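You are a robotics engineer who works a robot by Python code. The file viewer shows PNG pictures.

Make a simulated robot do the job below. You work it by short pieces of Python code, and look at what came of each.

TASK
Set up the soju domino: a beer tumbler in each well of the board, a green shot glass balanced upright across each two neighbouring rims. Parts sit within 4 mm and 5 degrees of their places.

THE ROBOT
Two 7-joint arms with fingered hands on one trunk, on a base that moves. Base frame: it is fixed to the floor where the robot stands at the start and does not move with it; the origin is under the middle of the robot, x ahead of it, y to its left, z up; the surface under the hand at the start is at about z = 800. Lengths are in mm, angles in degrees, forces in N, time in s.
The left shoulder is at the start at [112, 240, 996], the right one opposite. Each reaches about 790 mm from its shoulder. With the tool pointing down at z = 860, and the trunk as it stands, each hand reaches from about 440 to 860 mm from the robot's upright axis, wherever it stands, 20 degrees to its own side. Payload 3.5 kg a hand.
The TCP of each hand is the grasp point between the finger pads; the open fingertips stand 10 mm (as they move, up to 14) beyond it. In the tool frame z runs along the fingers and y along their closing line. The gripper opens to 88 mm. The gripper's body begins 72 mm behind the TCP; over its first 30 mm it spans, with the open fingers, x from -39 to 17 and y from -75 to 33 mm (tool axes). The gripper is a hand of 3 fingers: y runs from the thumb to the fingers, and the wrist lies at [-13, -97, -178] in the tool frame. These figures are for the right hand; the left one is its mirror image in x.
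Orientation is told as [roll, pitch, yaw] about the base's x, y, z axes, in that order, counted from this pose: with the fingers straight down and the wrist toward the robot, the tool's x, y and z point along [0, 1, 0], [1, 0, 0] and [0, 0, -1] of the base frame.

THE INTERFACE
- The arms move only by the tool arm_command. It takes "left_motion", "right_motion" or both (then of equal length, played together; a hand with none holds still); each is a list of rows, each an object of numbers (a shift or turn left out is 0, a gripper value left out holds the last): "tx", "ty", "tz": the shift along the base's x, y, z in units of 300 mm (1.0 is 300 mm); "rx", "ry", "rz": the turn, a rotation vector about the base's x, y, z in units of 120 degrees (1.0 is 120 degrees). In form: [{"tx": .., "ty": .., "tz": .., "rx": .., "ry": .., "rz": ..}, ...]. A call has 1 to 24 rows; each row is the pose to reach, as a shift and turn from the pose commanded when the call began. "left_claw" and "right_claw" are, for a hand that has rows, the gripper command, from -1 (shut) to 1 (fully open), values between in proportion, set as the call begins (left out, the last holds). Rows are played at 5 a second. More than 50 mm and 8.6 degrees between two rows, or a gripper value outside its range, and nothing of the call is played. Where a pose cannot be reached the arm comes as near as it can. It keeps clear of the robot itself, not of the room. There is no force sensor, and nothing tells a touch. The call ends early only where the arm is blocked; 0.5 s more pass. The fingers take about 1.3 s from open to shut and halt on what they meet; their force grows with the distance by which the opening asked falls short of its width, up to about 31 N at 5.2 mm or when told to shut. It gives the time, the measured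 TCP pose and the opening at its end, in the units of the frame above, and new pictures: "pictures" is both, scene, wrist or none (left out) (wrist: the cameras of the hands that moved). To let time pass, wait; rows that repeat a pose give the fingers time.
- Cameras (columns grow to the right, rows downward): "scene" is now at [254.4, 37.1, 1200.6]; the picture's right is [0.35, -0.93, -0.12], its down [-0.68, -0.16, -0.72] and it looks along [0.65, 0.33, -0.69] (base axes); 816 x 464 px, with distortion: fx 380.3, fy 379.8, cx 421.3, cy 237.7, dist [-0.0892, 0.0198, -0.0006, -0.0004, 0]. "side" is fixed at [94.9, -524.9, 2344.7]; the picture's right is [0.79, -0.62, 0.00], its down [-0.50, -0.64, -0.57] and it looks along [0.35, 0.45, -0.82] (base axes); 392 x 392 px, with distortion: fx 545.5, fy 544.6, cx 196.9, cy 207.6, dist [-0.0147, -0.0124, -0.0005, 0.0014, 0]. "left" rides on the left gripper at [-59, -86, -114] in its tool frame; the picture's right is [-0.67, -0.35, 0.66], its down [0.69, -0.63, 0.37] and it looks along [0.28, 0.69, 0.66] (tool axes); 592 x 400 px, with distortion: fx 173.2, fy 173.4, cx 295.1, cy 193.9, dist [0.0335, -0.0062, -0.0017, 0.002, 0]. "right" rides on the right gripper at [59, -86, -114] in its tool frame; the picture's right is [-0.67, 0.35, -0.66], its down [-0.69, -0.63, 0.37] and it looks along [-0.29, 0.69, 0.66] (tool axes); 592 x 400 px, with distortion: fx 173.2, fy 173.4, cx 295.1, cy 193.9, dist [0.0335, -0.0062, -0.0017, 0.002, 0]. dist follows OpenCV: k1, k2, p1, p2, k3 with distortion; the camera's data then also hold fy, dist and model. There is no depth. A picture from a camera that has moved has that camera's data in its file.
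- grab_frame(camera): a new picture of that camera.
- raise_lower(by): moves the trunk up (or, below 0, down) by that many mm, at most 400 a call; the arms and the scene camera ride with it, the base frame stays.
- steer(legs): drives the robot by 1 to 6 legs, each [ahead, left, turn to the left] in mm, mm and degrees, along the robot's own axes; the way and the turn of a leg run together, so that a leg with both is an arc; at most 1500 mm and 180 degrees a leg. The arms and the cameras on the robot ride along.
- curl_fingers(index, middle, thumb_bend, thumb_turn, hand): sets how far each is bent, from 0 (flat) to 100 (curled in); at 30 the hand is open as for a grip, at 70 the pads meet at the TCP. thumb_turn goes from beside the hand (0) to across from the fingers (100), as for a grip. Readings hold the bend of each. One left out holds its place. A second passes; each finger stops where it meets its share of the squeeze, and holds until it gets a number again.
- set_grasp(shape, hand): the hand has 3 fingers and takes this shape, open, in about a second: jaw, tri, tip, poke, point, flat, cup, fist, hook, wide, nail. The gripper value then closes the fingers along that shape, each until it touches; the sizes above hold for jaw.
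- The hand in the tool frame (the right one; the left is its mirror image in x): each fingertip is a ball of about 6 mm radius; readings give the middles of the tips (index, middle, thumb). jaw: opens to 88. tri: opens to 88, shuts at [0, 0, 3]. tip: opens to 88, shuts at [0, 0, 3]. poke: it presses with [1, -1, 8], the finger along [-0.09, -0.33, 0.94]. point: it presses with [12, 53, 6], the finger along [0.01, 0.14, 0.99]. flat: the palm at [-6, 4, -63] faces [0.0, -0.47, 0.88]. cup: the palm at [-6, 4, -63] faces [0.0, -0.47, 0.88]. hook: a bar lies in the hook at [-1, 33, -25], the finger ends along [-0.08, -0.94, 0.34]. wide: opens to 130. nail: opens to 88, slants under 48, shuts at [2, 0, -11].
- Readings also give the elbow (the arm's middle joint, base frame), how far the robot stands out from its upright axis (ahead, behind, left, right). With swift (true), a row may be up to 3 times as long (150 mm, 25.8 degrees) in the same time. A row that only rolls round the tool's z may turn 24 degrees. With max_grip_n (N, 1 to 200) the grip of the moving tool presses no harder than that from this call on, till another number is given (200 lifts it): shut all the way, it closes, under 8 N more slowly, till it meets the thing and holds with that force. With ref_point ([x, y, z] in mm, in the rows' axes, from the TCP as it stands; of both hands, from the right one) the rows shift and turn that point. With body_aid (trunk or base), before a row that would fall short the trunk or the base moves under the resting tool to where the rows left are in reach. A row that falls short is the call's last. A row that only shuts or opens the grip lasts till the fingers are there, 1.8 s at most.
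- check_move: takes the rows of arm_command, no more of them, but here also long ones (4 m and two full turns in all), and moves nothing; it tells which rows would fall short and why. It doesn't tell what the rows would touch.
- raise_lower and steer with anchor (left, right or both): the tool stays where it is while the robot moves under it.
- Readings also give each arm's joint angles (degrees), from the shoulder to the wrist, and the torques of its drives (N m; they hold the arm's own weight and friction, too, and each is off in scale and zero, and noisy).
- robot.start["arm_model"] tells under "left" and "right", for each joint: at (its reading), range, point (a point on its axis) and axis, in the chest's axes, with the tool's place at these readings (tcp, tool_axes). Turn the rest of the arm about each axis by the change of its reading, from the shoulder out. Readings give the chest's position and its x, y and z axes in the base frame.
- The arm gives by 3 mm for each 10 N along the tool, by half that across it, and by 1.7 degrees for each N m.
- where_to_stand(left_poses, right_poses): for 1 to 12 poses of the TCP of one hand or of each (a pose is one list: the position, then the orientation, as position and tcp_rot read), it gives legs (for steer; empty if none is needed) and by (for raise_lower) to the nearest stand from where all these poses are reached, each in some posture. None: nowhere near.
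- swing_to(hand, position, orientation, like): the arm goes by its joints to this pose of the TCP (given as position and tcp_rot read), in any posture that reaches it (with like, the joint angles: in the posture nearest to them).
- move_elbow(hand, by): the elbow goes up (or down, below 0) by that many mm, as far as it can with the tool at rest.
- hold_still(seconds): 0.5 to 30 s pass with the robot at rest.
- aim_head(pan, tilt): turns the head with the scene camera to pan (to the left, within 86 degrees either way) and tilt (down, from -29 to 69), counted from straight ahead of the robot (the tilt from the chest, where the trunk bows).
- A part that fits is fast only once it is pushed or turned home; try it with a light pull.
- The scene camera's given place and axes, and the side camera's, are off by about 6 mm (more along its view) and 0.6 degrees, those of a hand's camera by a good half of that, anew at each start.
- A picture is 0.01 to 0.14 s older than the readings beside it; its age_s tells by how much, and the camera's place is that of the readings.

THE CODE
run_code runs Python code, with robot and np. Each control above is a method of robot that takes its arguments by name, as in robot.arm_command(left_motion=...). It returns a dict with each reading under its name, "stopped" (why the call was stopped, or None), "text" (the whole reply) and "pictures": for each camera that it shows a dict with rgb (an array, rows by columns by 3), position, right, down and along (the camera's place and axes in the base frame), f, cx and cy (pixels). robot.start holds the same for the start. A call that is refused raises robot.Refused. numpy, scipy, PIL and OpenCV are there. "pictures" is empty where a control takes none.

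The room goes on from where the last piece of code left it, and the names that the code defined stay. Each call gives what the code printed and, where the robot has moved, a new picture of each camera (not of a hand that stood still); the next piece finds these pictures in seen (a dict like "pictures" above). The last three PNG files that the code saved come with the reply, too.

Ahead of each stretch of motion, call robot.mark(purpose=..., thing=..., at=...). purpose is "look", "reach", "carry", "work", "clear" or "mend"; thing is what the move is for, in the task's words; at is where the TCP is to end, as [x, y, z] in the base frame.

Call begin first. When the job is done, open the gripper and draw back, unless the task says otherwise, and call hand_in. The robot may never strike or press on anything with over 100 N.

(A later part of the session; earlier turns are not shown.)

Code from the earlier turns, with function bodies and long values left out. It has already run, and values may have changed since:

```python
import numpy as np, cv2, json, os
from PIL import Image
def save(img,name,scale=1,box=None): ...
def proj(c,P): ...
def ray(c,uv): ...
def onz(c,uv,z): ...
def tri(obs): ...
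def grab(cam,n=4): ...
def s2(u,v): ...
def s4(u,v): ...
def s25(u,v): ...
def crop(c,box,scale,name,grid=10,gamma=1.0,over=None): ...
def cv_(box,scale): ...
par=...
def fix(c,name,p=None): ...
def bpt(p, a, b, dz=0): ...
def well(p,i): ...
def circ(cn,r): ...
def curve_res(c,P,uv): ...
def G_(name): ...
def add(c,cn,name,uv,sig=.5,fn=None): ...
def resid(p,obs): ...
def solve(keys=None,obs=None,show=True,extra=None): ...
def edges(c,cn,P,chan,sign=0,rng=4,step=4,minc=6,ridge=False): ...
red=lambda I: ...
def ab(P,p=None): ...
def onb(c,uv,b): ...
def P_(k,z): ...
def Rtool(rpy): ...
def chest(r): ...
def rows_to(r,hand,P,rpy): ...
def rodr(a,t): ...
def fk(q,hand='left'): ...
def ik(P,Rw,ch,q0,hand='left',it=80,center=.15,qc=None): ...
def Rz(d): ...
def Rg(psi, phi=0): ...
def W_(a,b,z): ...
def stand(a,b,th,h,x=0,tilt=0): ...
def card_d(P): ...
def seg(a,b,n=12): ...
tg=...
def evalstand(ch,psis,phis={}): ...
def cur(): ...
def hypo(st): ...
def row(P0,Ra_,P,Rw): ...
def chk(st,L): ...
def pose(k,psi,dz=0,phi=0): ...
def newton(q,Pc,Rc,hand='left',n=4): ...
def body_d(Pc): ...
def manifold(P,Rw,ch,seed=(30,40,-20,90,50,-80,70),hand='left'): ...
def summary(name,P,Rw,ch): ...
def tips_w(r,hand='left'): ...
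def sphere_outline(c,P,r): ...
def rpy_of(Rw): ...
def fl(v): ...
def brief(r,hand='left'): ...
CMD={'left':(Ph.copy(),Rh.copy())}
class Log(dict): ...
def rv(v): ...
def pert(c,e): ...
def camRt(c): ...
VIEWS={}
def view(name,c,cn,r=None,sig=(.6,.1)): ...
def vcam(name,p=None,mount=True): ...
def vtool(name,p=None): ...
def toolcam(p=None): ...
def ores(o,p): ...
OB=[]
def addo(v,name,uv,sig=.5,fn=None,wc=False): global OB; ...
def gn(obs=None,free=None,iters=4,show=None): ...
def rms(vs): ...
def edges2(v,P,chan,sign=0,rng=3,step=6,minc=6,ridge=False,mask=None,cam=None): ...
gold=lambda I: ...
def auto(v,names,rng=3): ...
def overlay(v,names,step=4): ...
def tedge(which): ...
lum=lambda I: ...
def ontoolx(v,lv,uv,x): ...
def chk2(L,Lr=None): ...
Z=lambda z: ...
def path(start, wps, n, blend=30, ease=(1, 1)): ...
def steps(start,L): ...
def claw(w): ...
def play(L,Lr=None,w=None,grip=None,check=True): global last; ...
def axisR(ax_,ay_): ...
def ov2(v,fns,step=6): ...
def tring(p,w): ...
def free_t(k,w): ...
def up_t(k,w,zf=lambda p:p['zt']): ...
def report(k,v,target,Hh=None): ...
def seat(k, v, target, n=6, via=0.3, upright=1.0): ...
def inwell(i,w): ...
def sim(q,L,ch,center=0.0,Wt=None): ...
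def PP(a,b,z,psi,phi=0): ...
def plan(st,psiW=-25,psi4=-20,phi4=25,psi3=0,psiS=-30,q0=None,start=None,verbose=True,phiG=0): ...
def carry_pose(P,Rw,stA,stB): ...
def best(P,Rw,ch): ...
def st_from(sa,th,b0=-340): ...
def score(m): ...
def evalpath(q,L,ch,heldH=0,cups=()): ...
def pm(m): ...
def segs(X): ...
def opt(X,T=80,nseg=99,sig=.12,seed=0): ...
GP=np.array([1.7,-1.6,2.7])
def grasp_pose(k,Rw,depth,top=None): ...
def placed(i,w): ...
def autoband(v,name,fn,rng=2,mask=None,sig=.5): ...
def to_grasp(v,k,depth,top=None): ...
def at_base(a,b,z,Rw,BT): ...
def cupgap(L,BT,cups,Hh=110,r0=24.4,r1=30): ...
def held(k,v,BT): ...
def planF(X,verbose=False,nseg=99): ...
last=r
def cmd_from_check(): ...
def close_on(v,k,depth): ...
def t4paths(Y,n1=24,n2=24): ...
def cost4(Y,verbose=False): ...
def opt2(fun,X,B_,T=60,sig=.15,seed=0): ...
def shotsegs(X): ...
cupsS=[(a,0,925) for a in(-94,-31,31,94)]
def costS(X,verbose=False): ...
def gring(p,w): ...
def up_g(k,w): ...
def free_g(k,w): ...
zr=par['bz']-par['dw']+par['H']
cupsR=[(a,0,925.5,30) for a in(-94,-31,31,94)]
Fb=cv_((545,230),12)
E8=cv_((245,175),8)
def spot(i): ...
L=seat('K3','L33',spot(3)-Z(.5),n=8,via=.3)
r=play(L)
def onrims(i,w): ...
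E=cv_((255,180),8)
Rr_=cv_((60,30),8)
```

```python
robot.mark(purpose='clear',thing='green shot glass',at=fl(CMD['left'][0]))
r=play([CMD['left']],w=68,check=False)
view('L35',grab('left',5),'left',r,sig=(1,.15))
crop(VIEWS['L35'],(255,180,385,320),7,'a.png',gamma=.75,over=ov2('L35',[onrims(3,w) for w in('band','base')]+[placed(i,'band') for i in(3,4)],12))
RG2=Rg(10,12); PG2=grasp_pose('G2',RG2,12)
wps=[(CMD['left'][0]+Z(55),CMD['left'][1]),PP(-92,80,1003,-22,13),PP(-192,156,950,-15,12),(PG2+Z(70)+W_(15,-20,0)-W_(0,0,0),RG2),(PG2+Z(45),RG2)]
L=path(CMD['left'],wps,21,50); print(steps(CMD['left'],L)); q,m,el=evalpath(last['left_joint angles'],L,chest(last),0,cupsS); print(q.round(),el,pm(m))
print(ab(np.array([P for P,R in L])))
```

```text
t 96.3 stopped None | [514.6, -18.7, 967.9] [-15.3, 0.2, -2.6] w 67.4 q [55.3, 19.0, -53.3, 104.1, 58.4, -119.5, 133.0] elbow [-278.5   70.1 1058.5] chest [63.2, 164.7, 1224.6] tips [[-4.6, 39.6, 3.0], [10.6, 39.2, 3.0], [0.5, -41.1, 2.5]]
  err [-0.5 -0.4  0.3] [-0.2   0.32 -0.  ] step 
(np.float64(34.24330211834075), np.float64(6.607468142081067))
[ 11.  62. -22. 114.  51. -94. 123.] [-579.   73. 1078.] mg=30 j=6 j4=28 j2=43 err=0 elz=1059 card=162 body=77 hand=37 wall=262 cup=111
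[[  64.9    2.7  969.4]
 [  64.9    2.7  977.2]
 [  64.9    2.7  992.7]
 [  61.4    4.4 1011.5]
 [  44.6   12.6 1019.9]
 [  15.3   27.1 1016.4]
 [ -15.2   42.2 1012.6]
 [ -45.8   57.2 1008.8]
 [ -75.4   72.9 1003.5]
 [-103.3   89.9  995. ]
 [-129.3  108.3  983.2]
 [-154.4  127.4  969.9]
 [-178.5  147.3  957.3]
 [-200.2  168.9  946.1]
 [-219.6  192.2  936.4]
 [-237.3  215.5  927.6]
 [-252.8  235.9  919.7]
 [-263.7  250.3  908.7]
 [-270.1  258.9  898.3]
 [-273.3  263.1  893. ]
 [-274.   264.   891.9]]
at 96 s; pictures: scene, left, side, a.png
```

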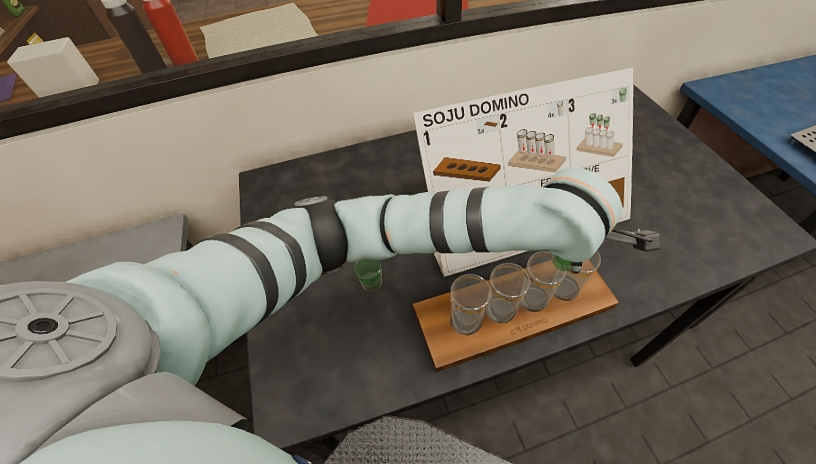

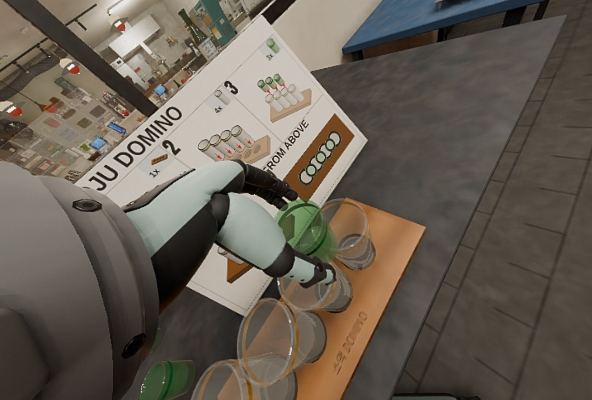

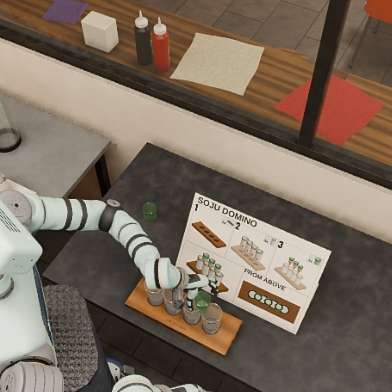

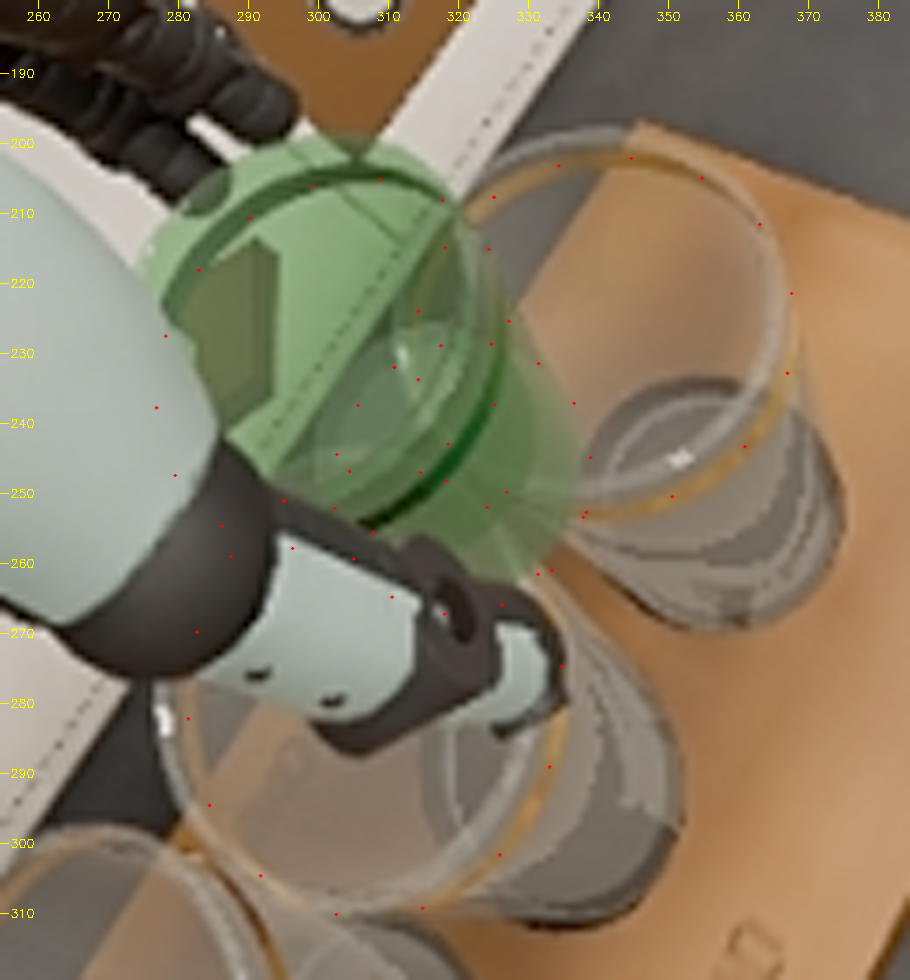

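```python
robot.mark(purpose='reach',thing='green shot glass',at=fl(PG2))
r=play(L)
view('L36',grab('left',5),'left',r,sig=(1,.15)); view('S36',grab('scene',5),'scene',sig=(1,.12))
crop(VIEWS['L36'],(270,195,380,305),9,'a.png',gamma=.65,over=ov2('L36',[up_g('G2',w) for w in('rim','band','base')],12))
crop(VIEWS['S36'],(510,200,620,310),9,'b.png',gamma=.8,over=ov2('S36',[placed(i,'band') for i in(3,4)]+[onrims(3,w) for w in('rim','base')],15))
```

```text
t 101.5 stopped None | [619.2, 395.1, 891.9] [-11.6, 0.1, 33.2] w 67.5 q [11.2, 61.6, -21.0, 115.1, 51.4, -95.9, 123.6] elbow [-580.5   75.7 1076.9] chest [62.6, 167.4, 1223.4] tips [[-4.6, 39.6, 3.0], [10.6, 39.2, 3.0], [0.5, -41.1, 2.5]]
  err [-1.1 -1.4  0. ] [ 0.28  0.3  -0.21] step
at 102 s; pictures: scene, left, side, a.png, b.png
```

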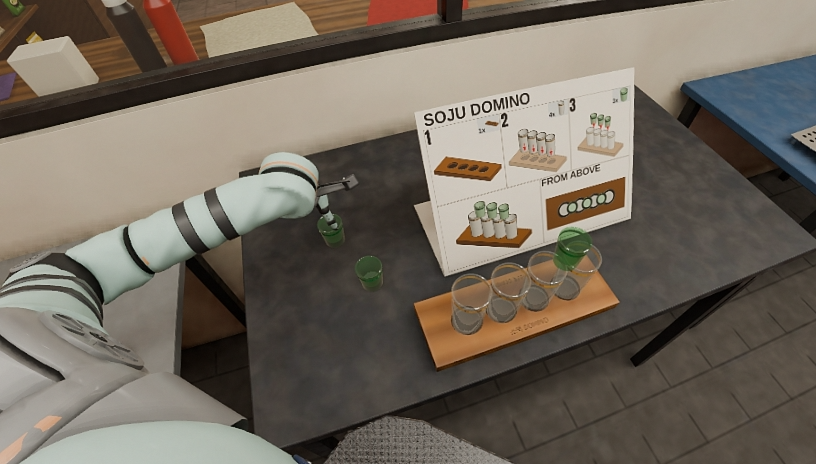

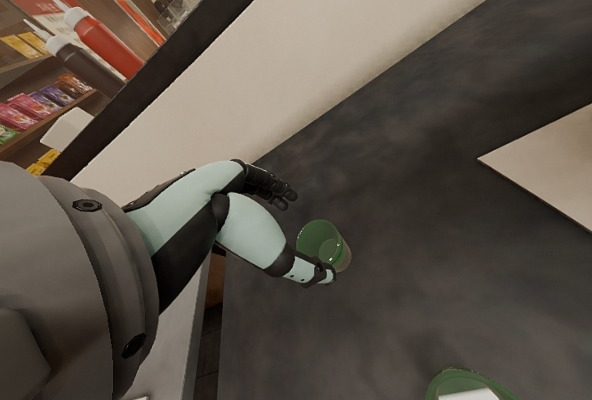

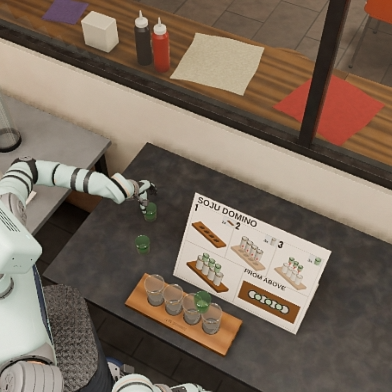

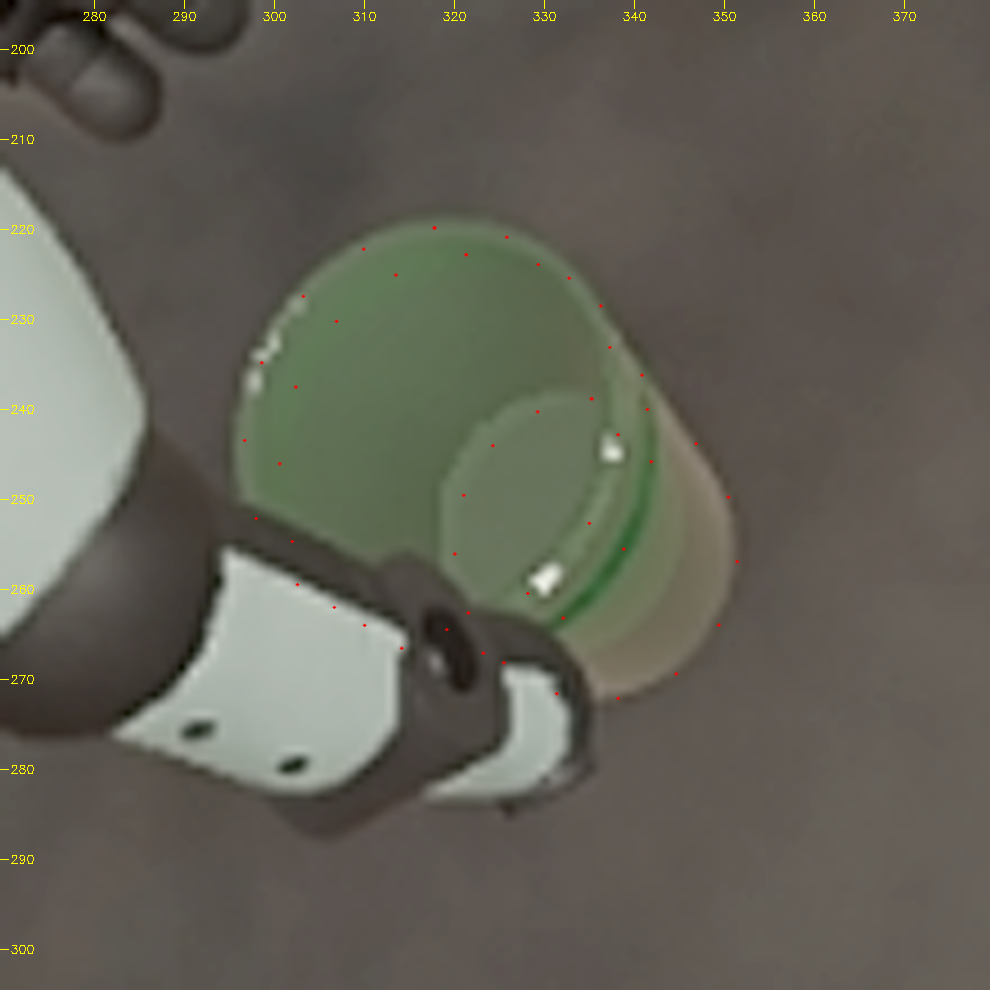

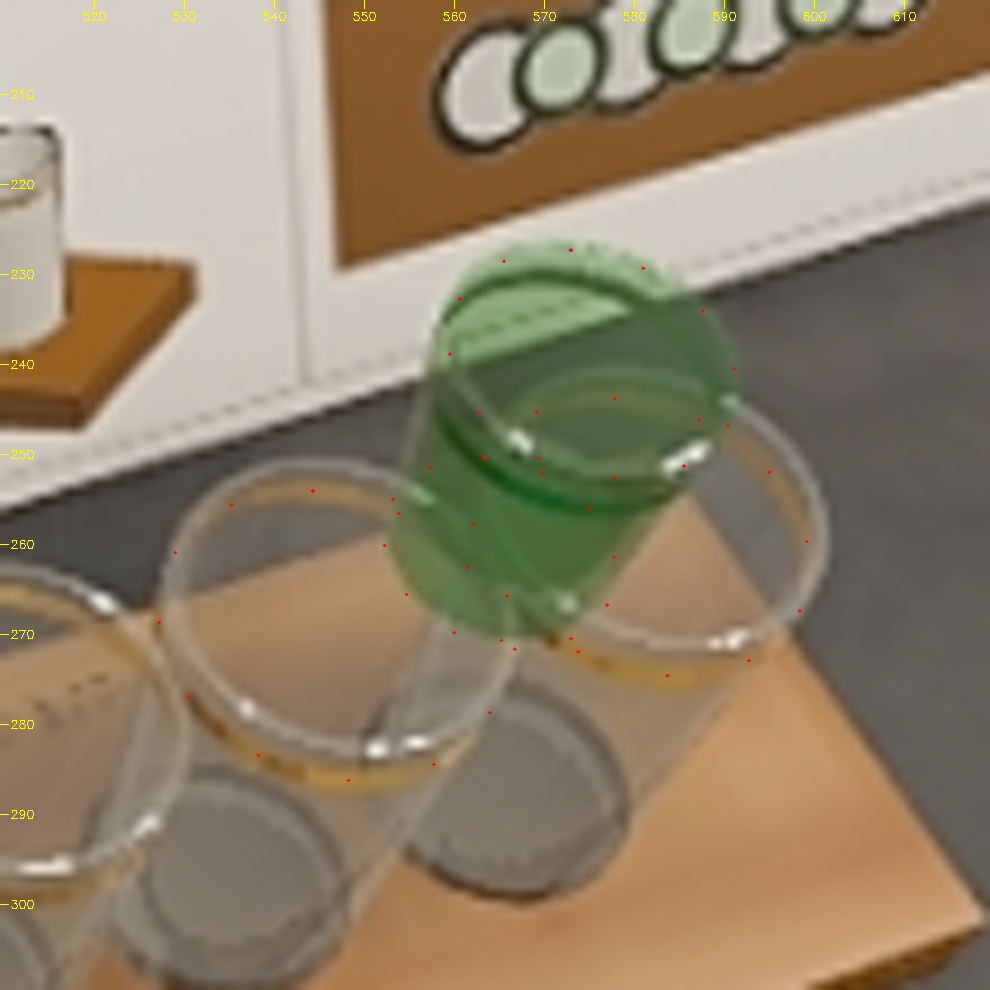

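```python
E=cv_((270,195),9)
addo('L36','G2.rim',E([243,440,254,381,268,348,297,303,363,250,434,227,505,236,568,278,608,347,612,452,590,523,546,579]),.5,up_g('G2','rim'))
addo('L36','G2.band',E([650,470,627,548,598,590,565,620]),.5,up_g('G2','band'))
addo('L36','G2.base',E([730,505,738,560,720,625,677,675,618,701]),.6,up_g('G2','base'))
gn(obs=[o for o in OB if o['v']=='L36'],free=lambda k:k[:4]=='vL36'); rms(['L36'])
GP[1]=-2.0
Pg=to_grasp('L36','G2',12); print(Pg-CMD['left'][0])
r=play(path(CMD['left'],[(Pg+Z(25),RG2),(Pg,RG2)],6,10))
view('L37',grab('left',5),'left',r,sig=(1,.15))
crop(VIEWS['L37'],(255,175,365,290),9,'a.png',gamma=.65,over=ov2('L37',[up_g('G2',w) for w in('rim','band','base')],12))
```

```text
L36 G2.rim 12 0.13 | L36 G2.band 4 0.16 | L36 G2.base 5 0.07
[  1.68491919   1.35887019 -45.1281999 ]
t 103.0 stopped None | [621.6, 398.1, 847.4] [-11.6, 0.1, 33.2] w 67.5 q [10.1, 58.0, -24.2, 109.2, 43.3, -88.6, 121.0] elbow [-574.8   64.2 1057.4] chest [62.6, 167.4, 1223.4] tips [[-4.6, 39.6, 3.0], [10.6, 39.2, 3.0], [0.5, -41.1, 2.5]]
  err [-0.4  0.2  0.6] [ 0.28  0.3  -0.21] step
at 103 s; pictures: scene, left, side, a.png
```

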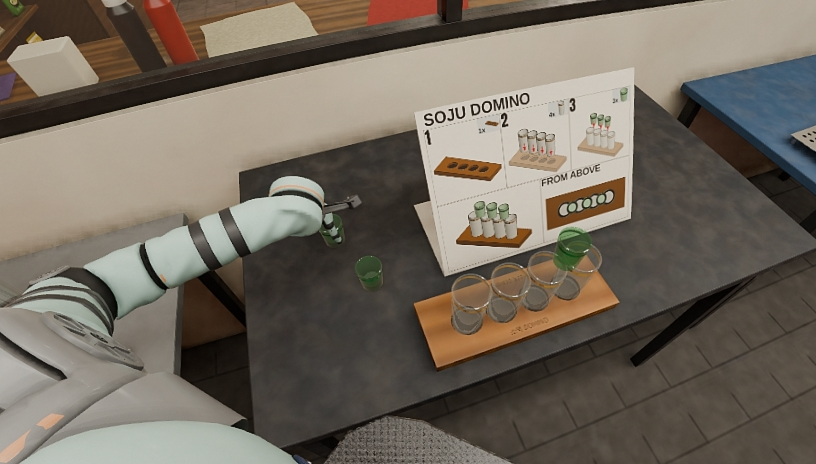

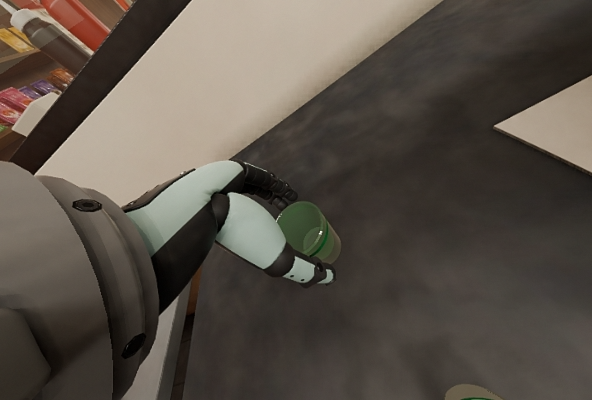

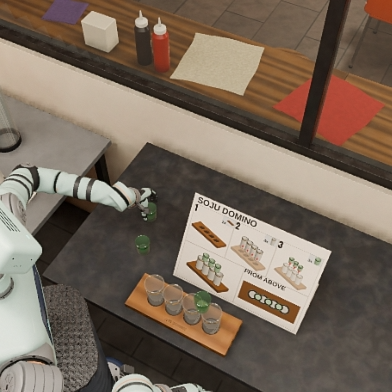

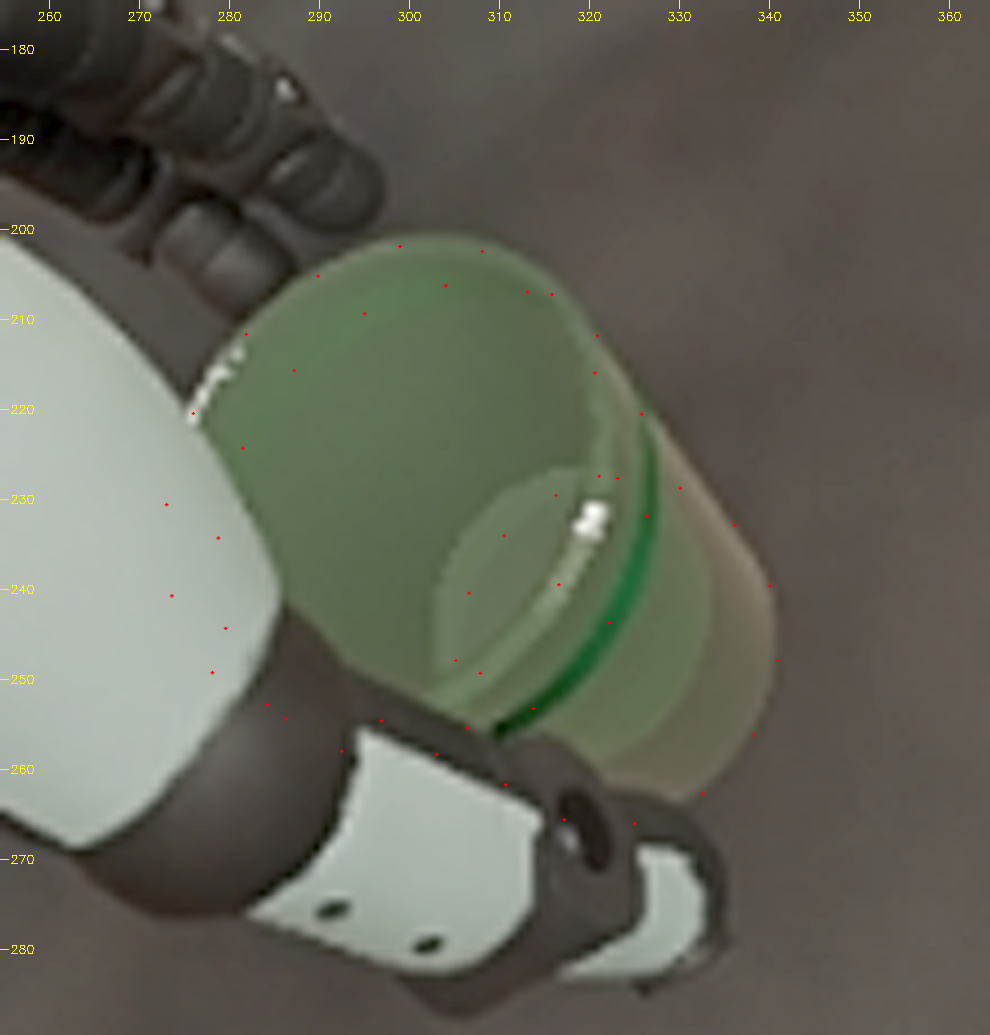

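```python
E=cv_((255,175),9)
addo('L37','G2.rim',E([194,412,222,372,246,335,318,276,400,245,482,250,550,293,595,372,601,470,592,518,558,587,480,673]),.6,up_g('G2','rim'))
addo('L37','G2.band',E([650,460,646,520,632,575,607,628,565,685,505,728]),.5,up_g('G2','band'))
addo('L37','G2.base',E([768,585,777,655,755,733,702,792]),.6,up_g('G2','base'))
gn(obs=[o for o in OB if o['v']=='L37'],free=lambda k:k[:4]=='vL37'); rms(['L37'])
P,R=vtool('L37'); BT=(np.array([par['G2x'],par['G2y'],par['zt']])-P)@R; print('base in tool',BT.round(1))
r=close_on('L37','G2',12); print(r['left_bend'])
view('L38',grab('left',5),'left',r,sig=(1,.15))
crop(VIEWS['L38'],(255,175,365,290),7,'a.png',gamma=.65,over=[(proj(vcam('L37'),up_g('G2',w)(par))[::12],(255,0,0)) for w in('rim','band','base')])
Rp=Rg(-26,12); s2_=ab(spot(2))[0]
wps=[(CMD['left'][0]+Z(90),RG2),PP(-190,180,1000,-18,12),PP(-92,88,1008,-26,12),at_base(-4,4,966,Rp,BT),at_base(s2_[0]-1,s2_[1],zr+14,Rp,BT)]
L=path(CMD['left'],wps,21,50); print(steps(CMD['left'],L)); q,m,el=evalpath(last['left_joint angles'],L,chest(last),46,cupsS); print(q.round(),el,pm(m))
print(cupgap(L[:-4],BT,cupsR,55,20,24),cupgap(L,BT,[(*tg['G1'][:2],856,24)],55,20,24),cupgap(L,BT,[(63.5,0,980,24)],55,20,24))
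```

```text
L37 G2.rim 12 0.16 | L37 G2.band 6 0.14 | L37 G2.base 4 0.14
base in tool [10.  -2.4 45.7]
offset [-0.2 -0.7 -0.7]
t 104.9 stopped None | [621.6, 398.1, 847.4] [-11.6, 0.1, 33.2] w 39.4 q [10.1, 58.0, -24.2, 109.2, 43.3, -88.6, 121.0] elbow [-574.5   64.2 1053. ] chest [62.6, 167.5, 1223.4] tips [[-5.5, 25.1, 3.3], [9.0, 24.6, 2.7], [0.5, -28.2, 3.0]]
  err [-0.4  0.2  0.6] [ 0.28  0.3  -0.21] step 
[53.0, 53.0, 51.0, 100.0]
(np.float64(33.34551471159125), np.float64(6.669269913187514))
[  54.   26.  -53.  118.   71. -134.  143.] [-311.   87. 1062.] mg=26 j=6 j4=31 j2=40 err=0 elz=1055 card=169 body=89 hand=34 wall=260 cup=135
38.0 75.6 16.9
at 105 s; pictures: scene, left, side, a.png
```

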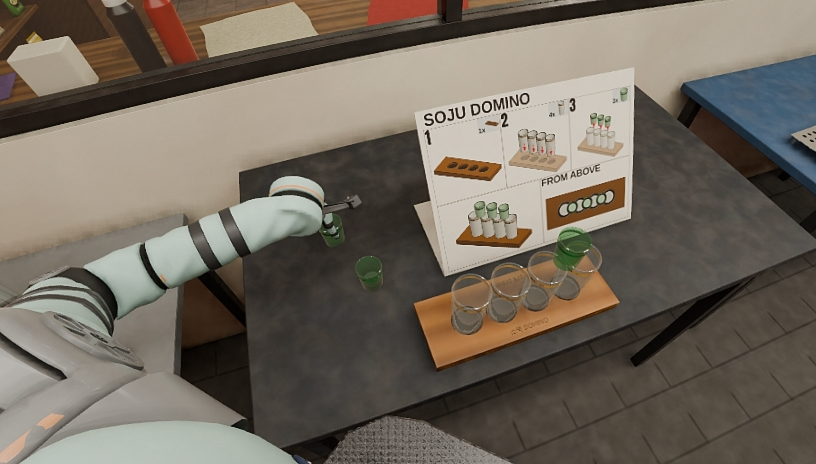

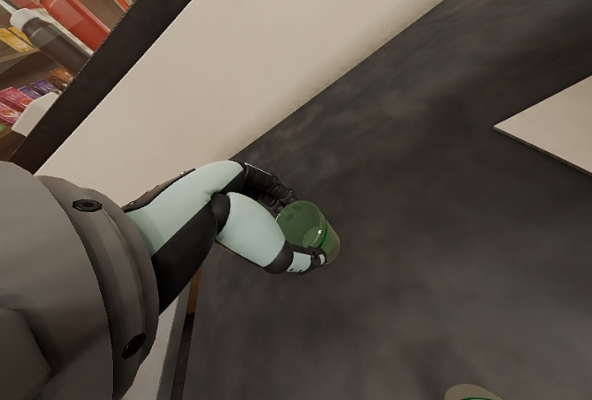

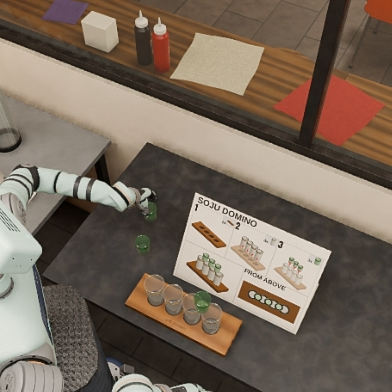

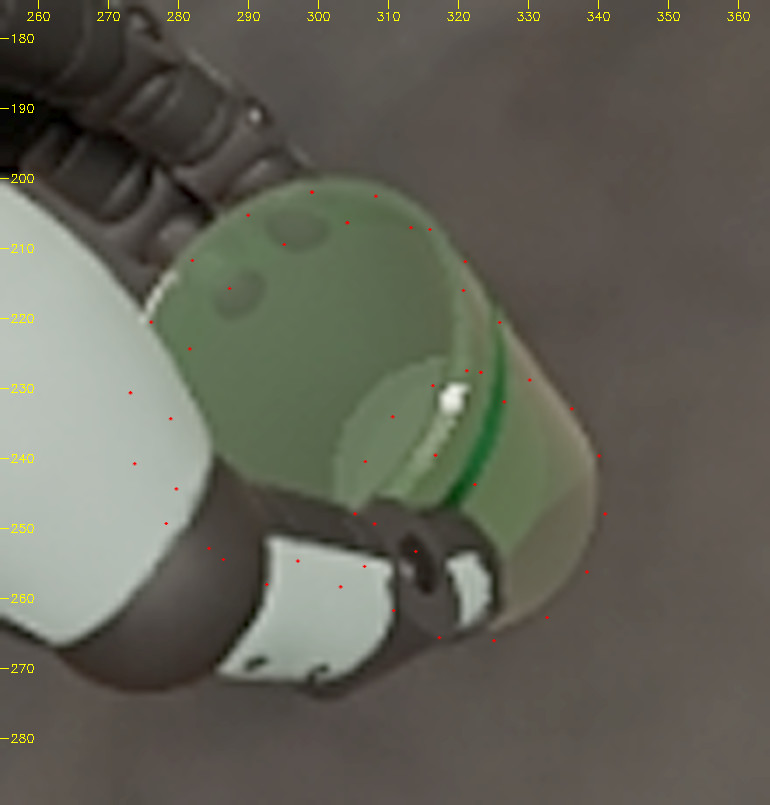

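```python
robot.mark(purpose='carry',thing='green shot glass',at=fl(at_base(s2_[0],s2_[1],zr,Rp,BT)[0]))
r=play(L)
view('L39',grab('left',5),'left',r,sig=(1,.15)); view('S39',grab('scene',4),'scene',sig=(1,.12)); view('R39',grab('right',6),'right',sig=(2,.3)); held('K2','L39',BT)
for i in range(6): par[f'vR39_{i}']=par[f'vR33_{i}']
crop(VIEWS['L39'],(265,185,385,320),10,'a.png',gamma=.8)
a=crop(VIEWS['S39'],(500,235,570,305),11,None,gamma=.8,over=ov2('S39',[free_g('K2',w) for w in('base',)],20))
b=crop(VIEWS['R39'],(20,15,130,125),7,None,gamma=.8,over=ov2('R39',[free_g('K2',w) for w in('band','base')],20))
Image.fromarray(np.hstack([a,b])).save('b.png')
```

```text
t 109.6 stopped None | [488.5, 37.4, 986.3] [-11.8, 0.3, -2.8] w 39.2 q [54.8, 26.4, -54.3, 118.3, 72.9, -134.8, 145.6] elbow [-306.    96.4 1069.5] chest [63.5, 165.9, 1224.4] tips [[-5.5, 25.1, 3.3], [9.0, 24.6, 2.7], [0.5, -28.2, 3.0]]
  err [-0.2 -2.5  0.8] [ 0.21  0.29 -0.21] step
at 110 s; pictures: scene, left, side, a.png, b.png
```

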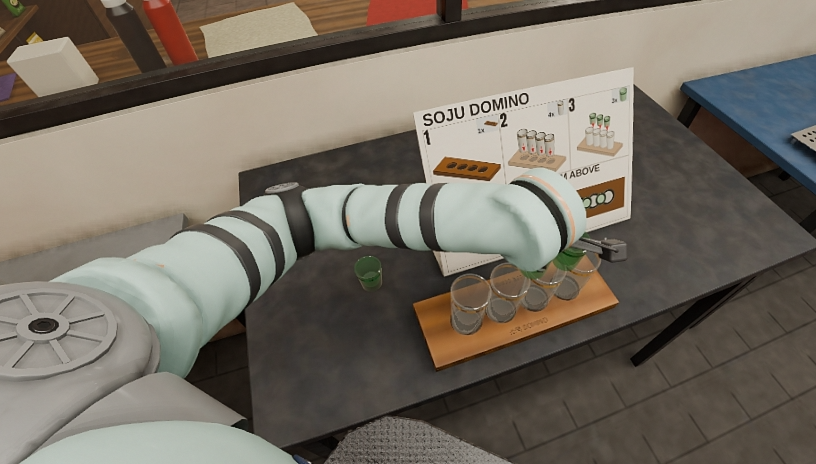

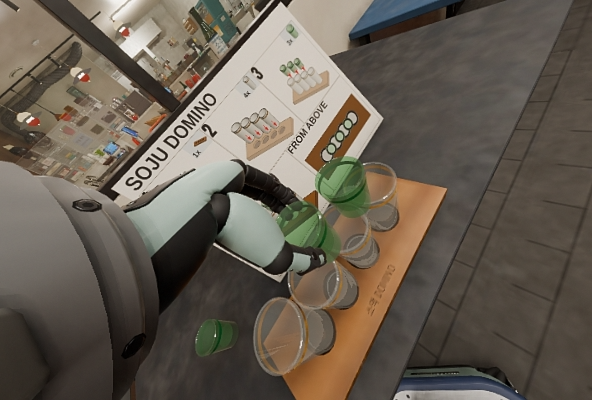

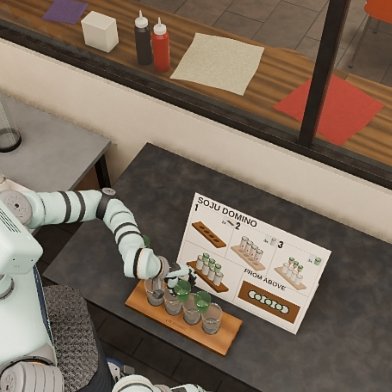

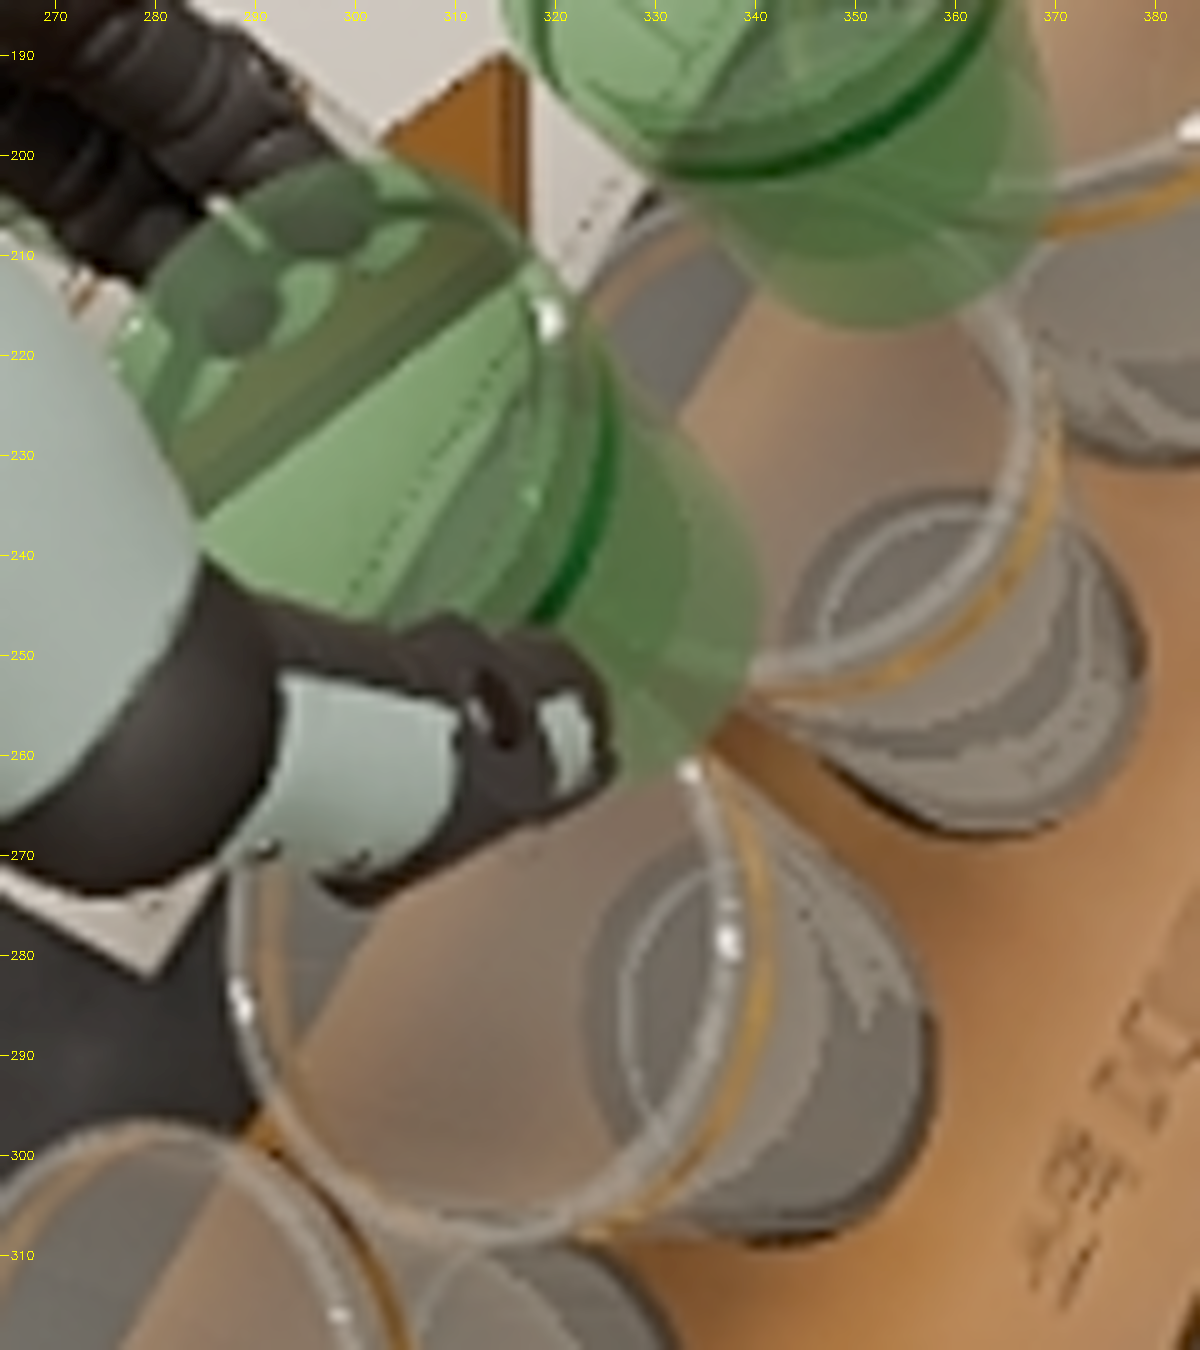

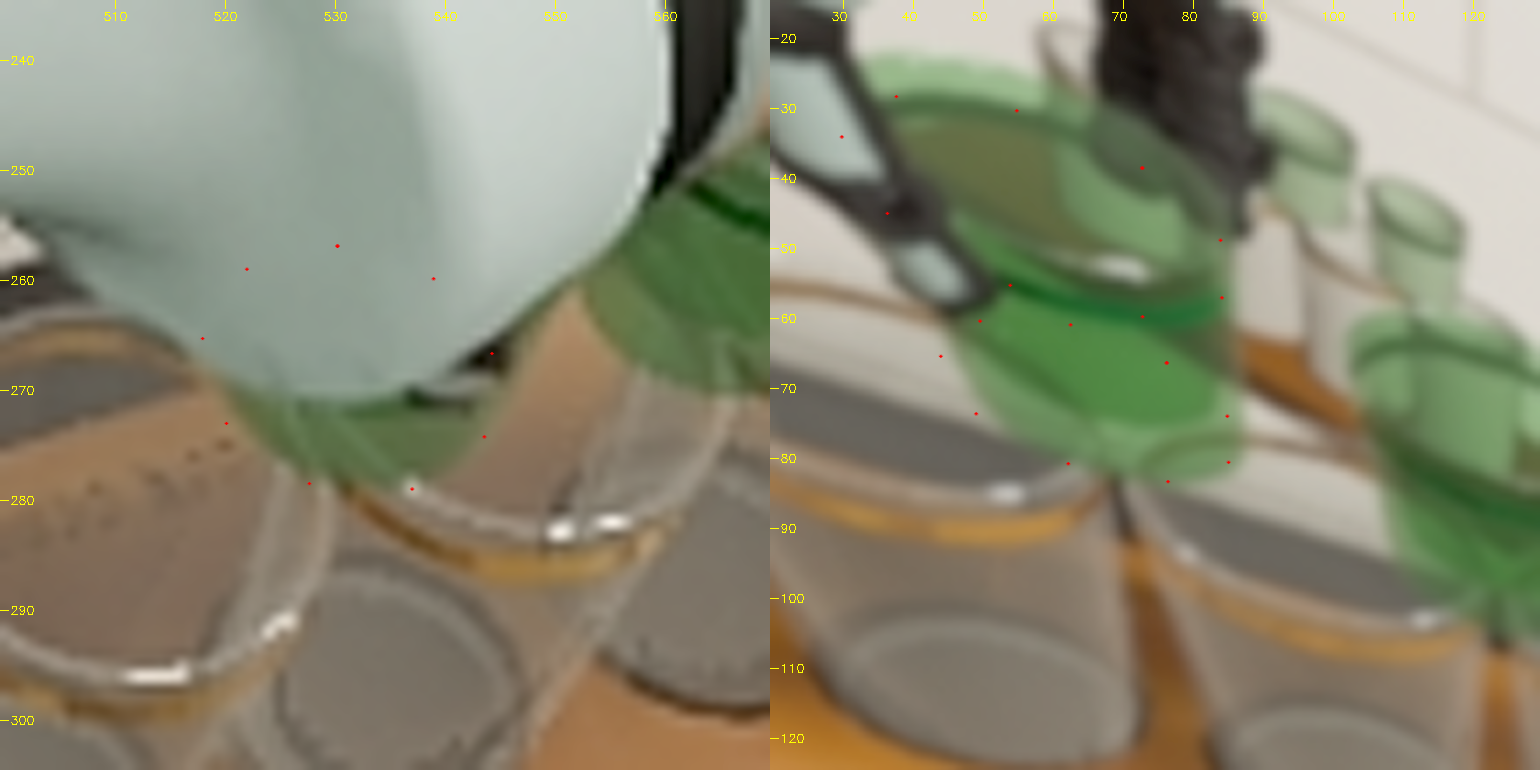

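```python
E=cv_((265,185),10); Fb=cv_((500,235),11); Rr_=cv_((20-110,15),7)
addo('L39','K2.band',E([160,412,185,350,395,206,440,204,606,420,602,480,588,535,568,580,542,613]),.5,free_g('K2','band'))
addo('L39','K2.base',E([735,510,757,570,762,625,750,680,720,725,675,765,630,787]),.6,free_g('K2','base'))
addo('L39','K2.rim',E([134,325,548,318,550,410,532,495,495,570]),.7,free_g('K2','rim'))
addo('S39','K2.base',Fb([235,420,275,460,320,480,370,488,420,480,462,455]),.6,free_g('K2','base'))
addo('R39','K2.band',Rr_([900,104,960,102,1020,110,1075,128,1020,287,1080,305,1140,317,1195,315]),.7,free_g('K2','band'))
addo('R39','K2.base',Rr_([985,400,1030,440,1090,468,1160,483,1215,478,1245,450]),.8,free_g('K2','base'))
addo('L39','P3.band',E([600,310,640,270,700,238,1050,420,1040,500,1008,575,950,637,880,680,800,697]),.5,placed(3,'band'))
addo('L39','P2.band',E([270,900,272,990,740,810,762,900,762,1000,735,1090,690,1165,630,1220]),.5,placed(2,'band'))
addo('L39','P1.band',E([15,1250,70,1185,280,1160,350,1240,398,1335]),.6,placed(1,'band'))
addo('S39','P3.band',Fb([360,500,410,540,470,562,540,571,600,564]),.5,placed(3,'band'))
par.update(Q3a=0.,Q3b=0.)
def shot_on(i,w):
    def f(p):
        z,r_=gring(p,w); return circ(bpt(p,(i-2)*p['pitch']+p[f'Q{i}a'],p[f'Q{i}b'],p['H']-p['dw']+z),r_)
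    return f
addo('L39','Q3.band',E([540,30,680,172,740,174,810,162,880,130,945,72,985,15]),.5,shot_on(3,'band'))
addo('L39','Q3.base',E([780,292,830,320,890,329,950,316,1010,275,1048,215,1057,150]),.6,shot_on(3,'base'))
for it,rng in enumerate([4,1.5]):
    auto('L39',['EN.top'],rng); auto('S39',['EN.top','EL.top'],rng); auto('R39',['EN.top','ER.top'],rng)
    e=edges2('L39',G_('ER.top')(par),red,rng=rng,step=3); addo('L39','ER.top',e[e[:,0]>400],.6)
    for i in (1,): autoband('S39',f'P{i}.band',placed(i,'band'),rng=1.5)
    for i in (2,3): autoband('R39',f'P{i}.band',placed(i,'band'),rng=min(rng,2.5),sig=.8)
    gn(obs=[o for o in OB if o['v'] in('L39','S39','R39')],free=lambda k:k[:4] in('vL39','vS39','vR39') or k[:2] in('K2','Q3'),iters=6,show=(lambda k:k[0]!='v' or k[1]=='L') if it else None)
rms(['L39','S39','R39']); report('K2','L39',spot(2),par['h'])
```

```text
cost 31 184 K2ax -1.29±0.6; K2ay -0.02±0.5; K2x 486.99±0.4; K2y 36.80±0.4; K2z 939.43±0.6; Q3a 0.97±0.4; Q3b 0.92±0.3; vL39_0 0.52±0.4; vL39_1 -0.43±0.4; vL39_2 0.14±0.4; vL39_3 -0.03±0.1; vL39_4 0.06±0.1; vL39_5 0.05±0.1
L39 K2.band 9 0.25 | L39 K2.base 7 0.39 | L39 K2.rim 5 0.48 | S39 K2.base 6 0.16 | R39 K2.band 8 0.25 | R39 K2.base 6 0.53 | L39 P3.band 9 0.25 | L39 P2.band 8 0.28 | L39 P1.band 5 0.24 | S39 P3.band 5 0.16 | L39 Q3.band 7 0.27 | L39 Q3.base 7 0.77 | L39 EN.top 8 0.11 | S39 EN.top 10 0.08 | S39 EL.top 10 0.17 | R39 EN.top 7 0.14 | R39 ER.top 10 0.12 | L39 ER.top 7 0.10 | S39 P1.band 19 0.21 | R39 P2.band 17 0.13 | R39 P3.band 14 0.30
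tool [488.   36.8 986.5] base [487.   36.8 939.4] in tool [ 9.6 -0.6 46.1] top in tool [-0.5 -1.2 -8.1] lean -1.29 -0.02 target-base [ -0.3   2.6 -14.7] sig [np.float64(0.4), np.float64(0.4), np.float64(0.6), np.float64(0.6), np.float64(0.5)]
at 110 s; pictures: none, as the robot has not moved
```

```python
L=seat('K2','L39',spot(2)-[0,.6,.5],n=8,via=.3)
r=play(L)
view('L40',grab('left',5),'left',r,sig=(1,.15)); view('R40',grab('right',6),'right',sig=(2,.3))
for i in range(6): par[f'vR40_{i}']=par[f'vR39_{i}']
crop(VIEWS['L40'],(265,185,385,320),9,'a.png',gamma=.8,over=ov2('L40',[onrims(2,w) for w in('band','base')]+[placed(i,'band') for i in(2,3)],12))
crop(VIEWS['R40'],(20,15,130,125),8,'b.png',gamma=.8,over=ov2('R40',[onrims(2,w) for w in('band','base')]+[placed(i,'band') for i in(2,3)],15))
```

```text
t 111.5 stopped None | [487.8, 40.9, 970.7] [-10.7, -0.1, -2.8] w 39.2 q [53.7, 26.6, -55.9, 117.5, 69.9, -133.0, 144.2] elbow [-313.5   87.2 1063. ] chest [63.4, 166.1, 1224.4] tips [[-5.5, 25.1, 3.3], [9.0, 24.6, 2.7], [0.4, -27.9, 1.9]]
  err [-0.6  0.   0.4] [ 0.   -0.18 -0.21] step
at 112 s; pictures: scene, left, side, a.png, b.png
```

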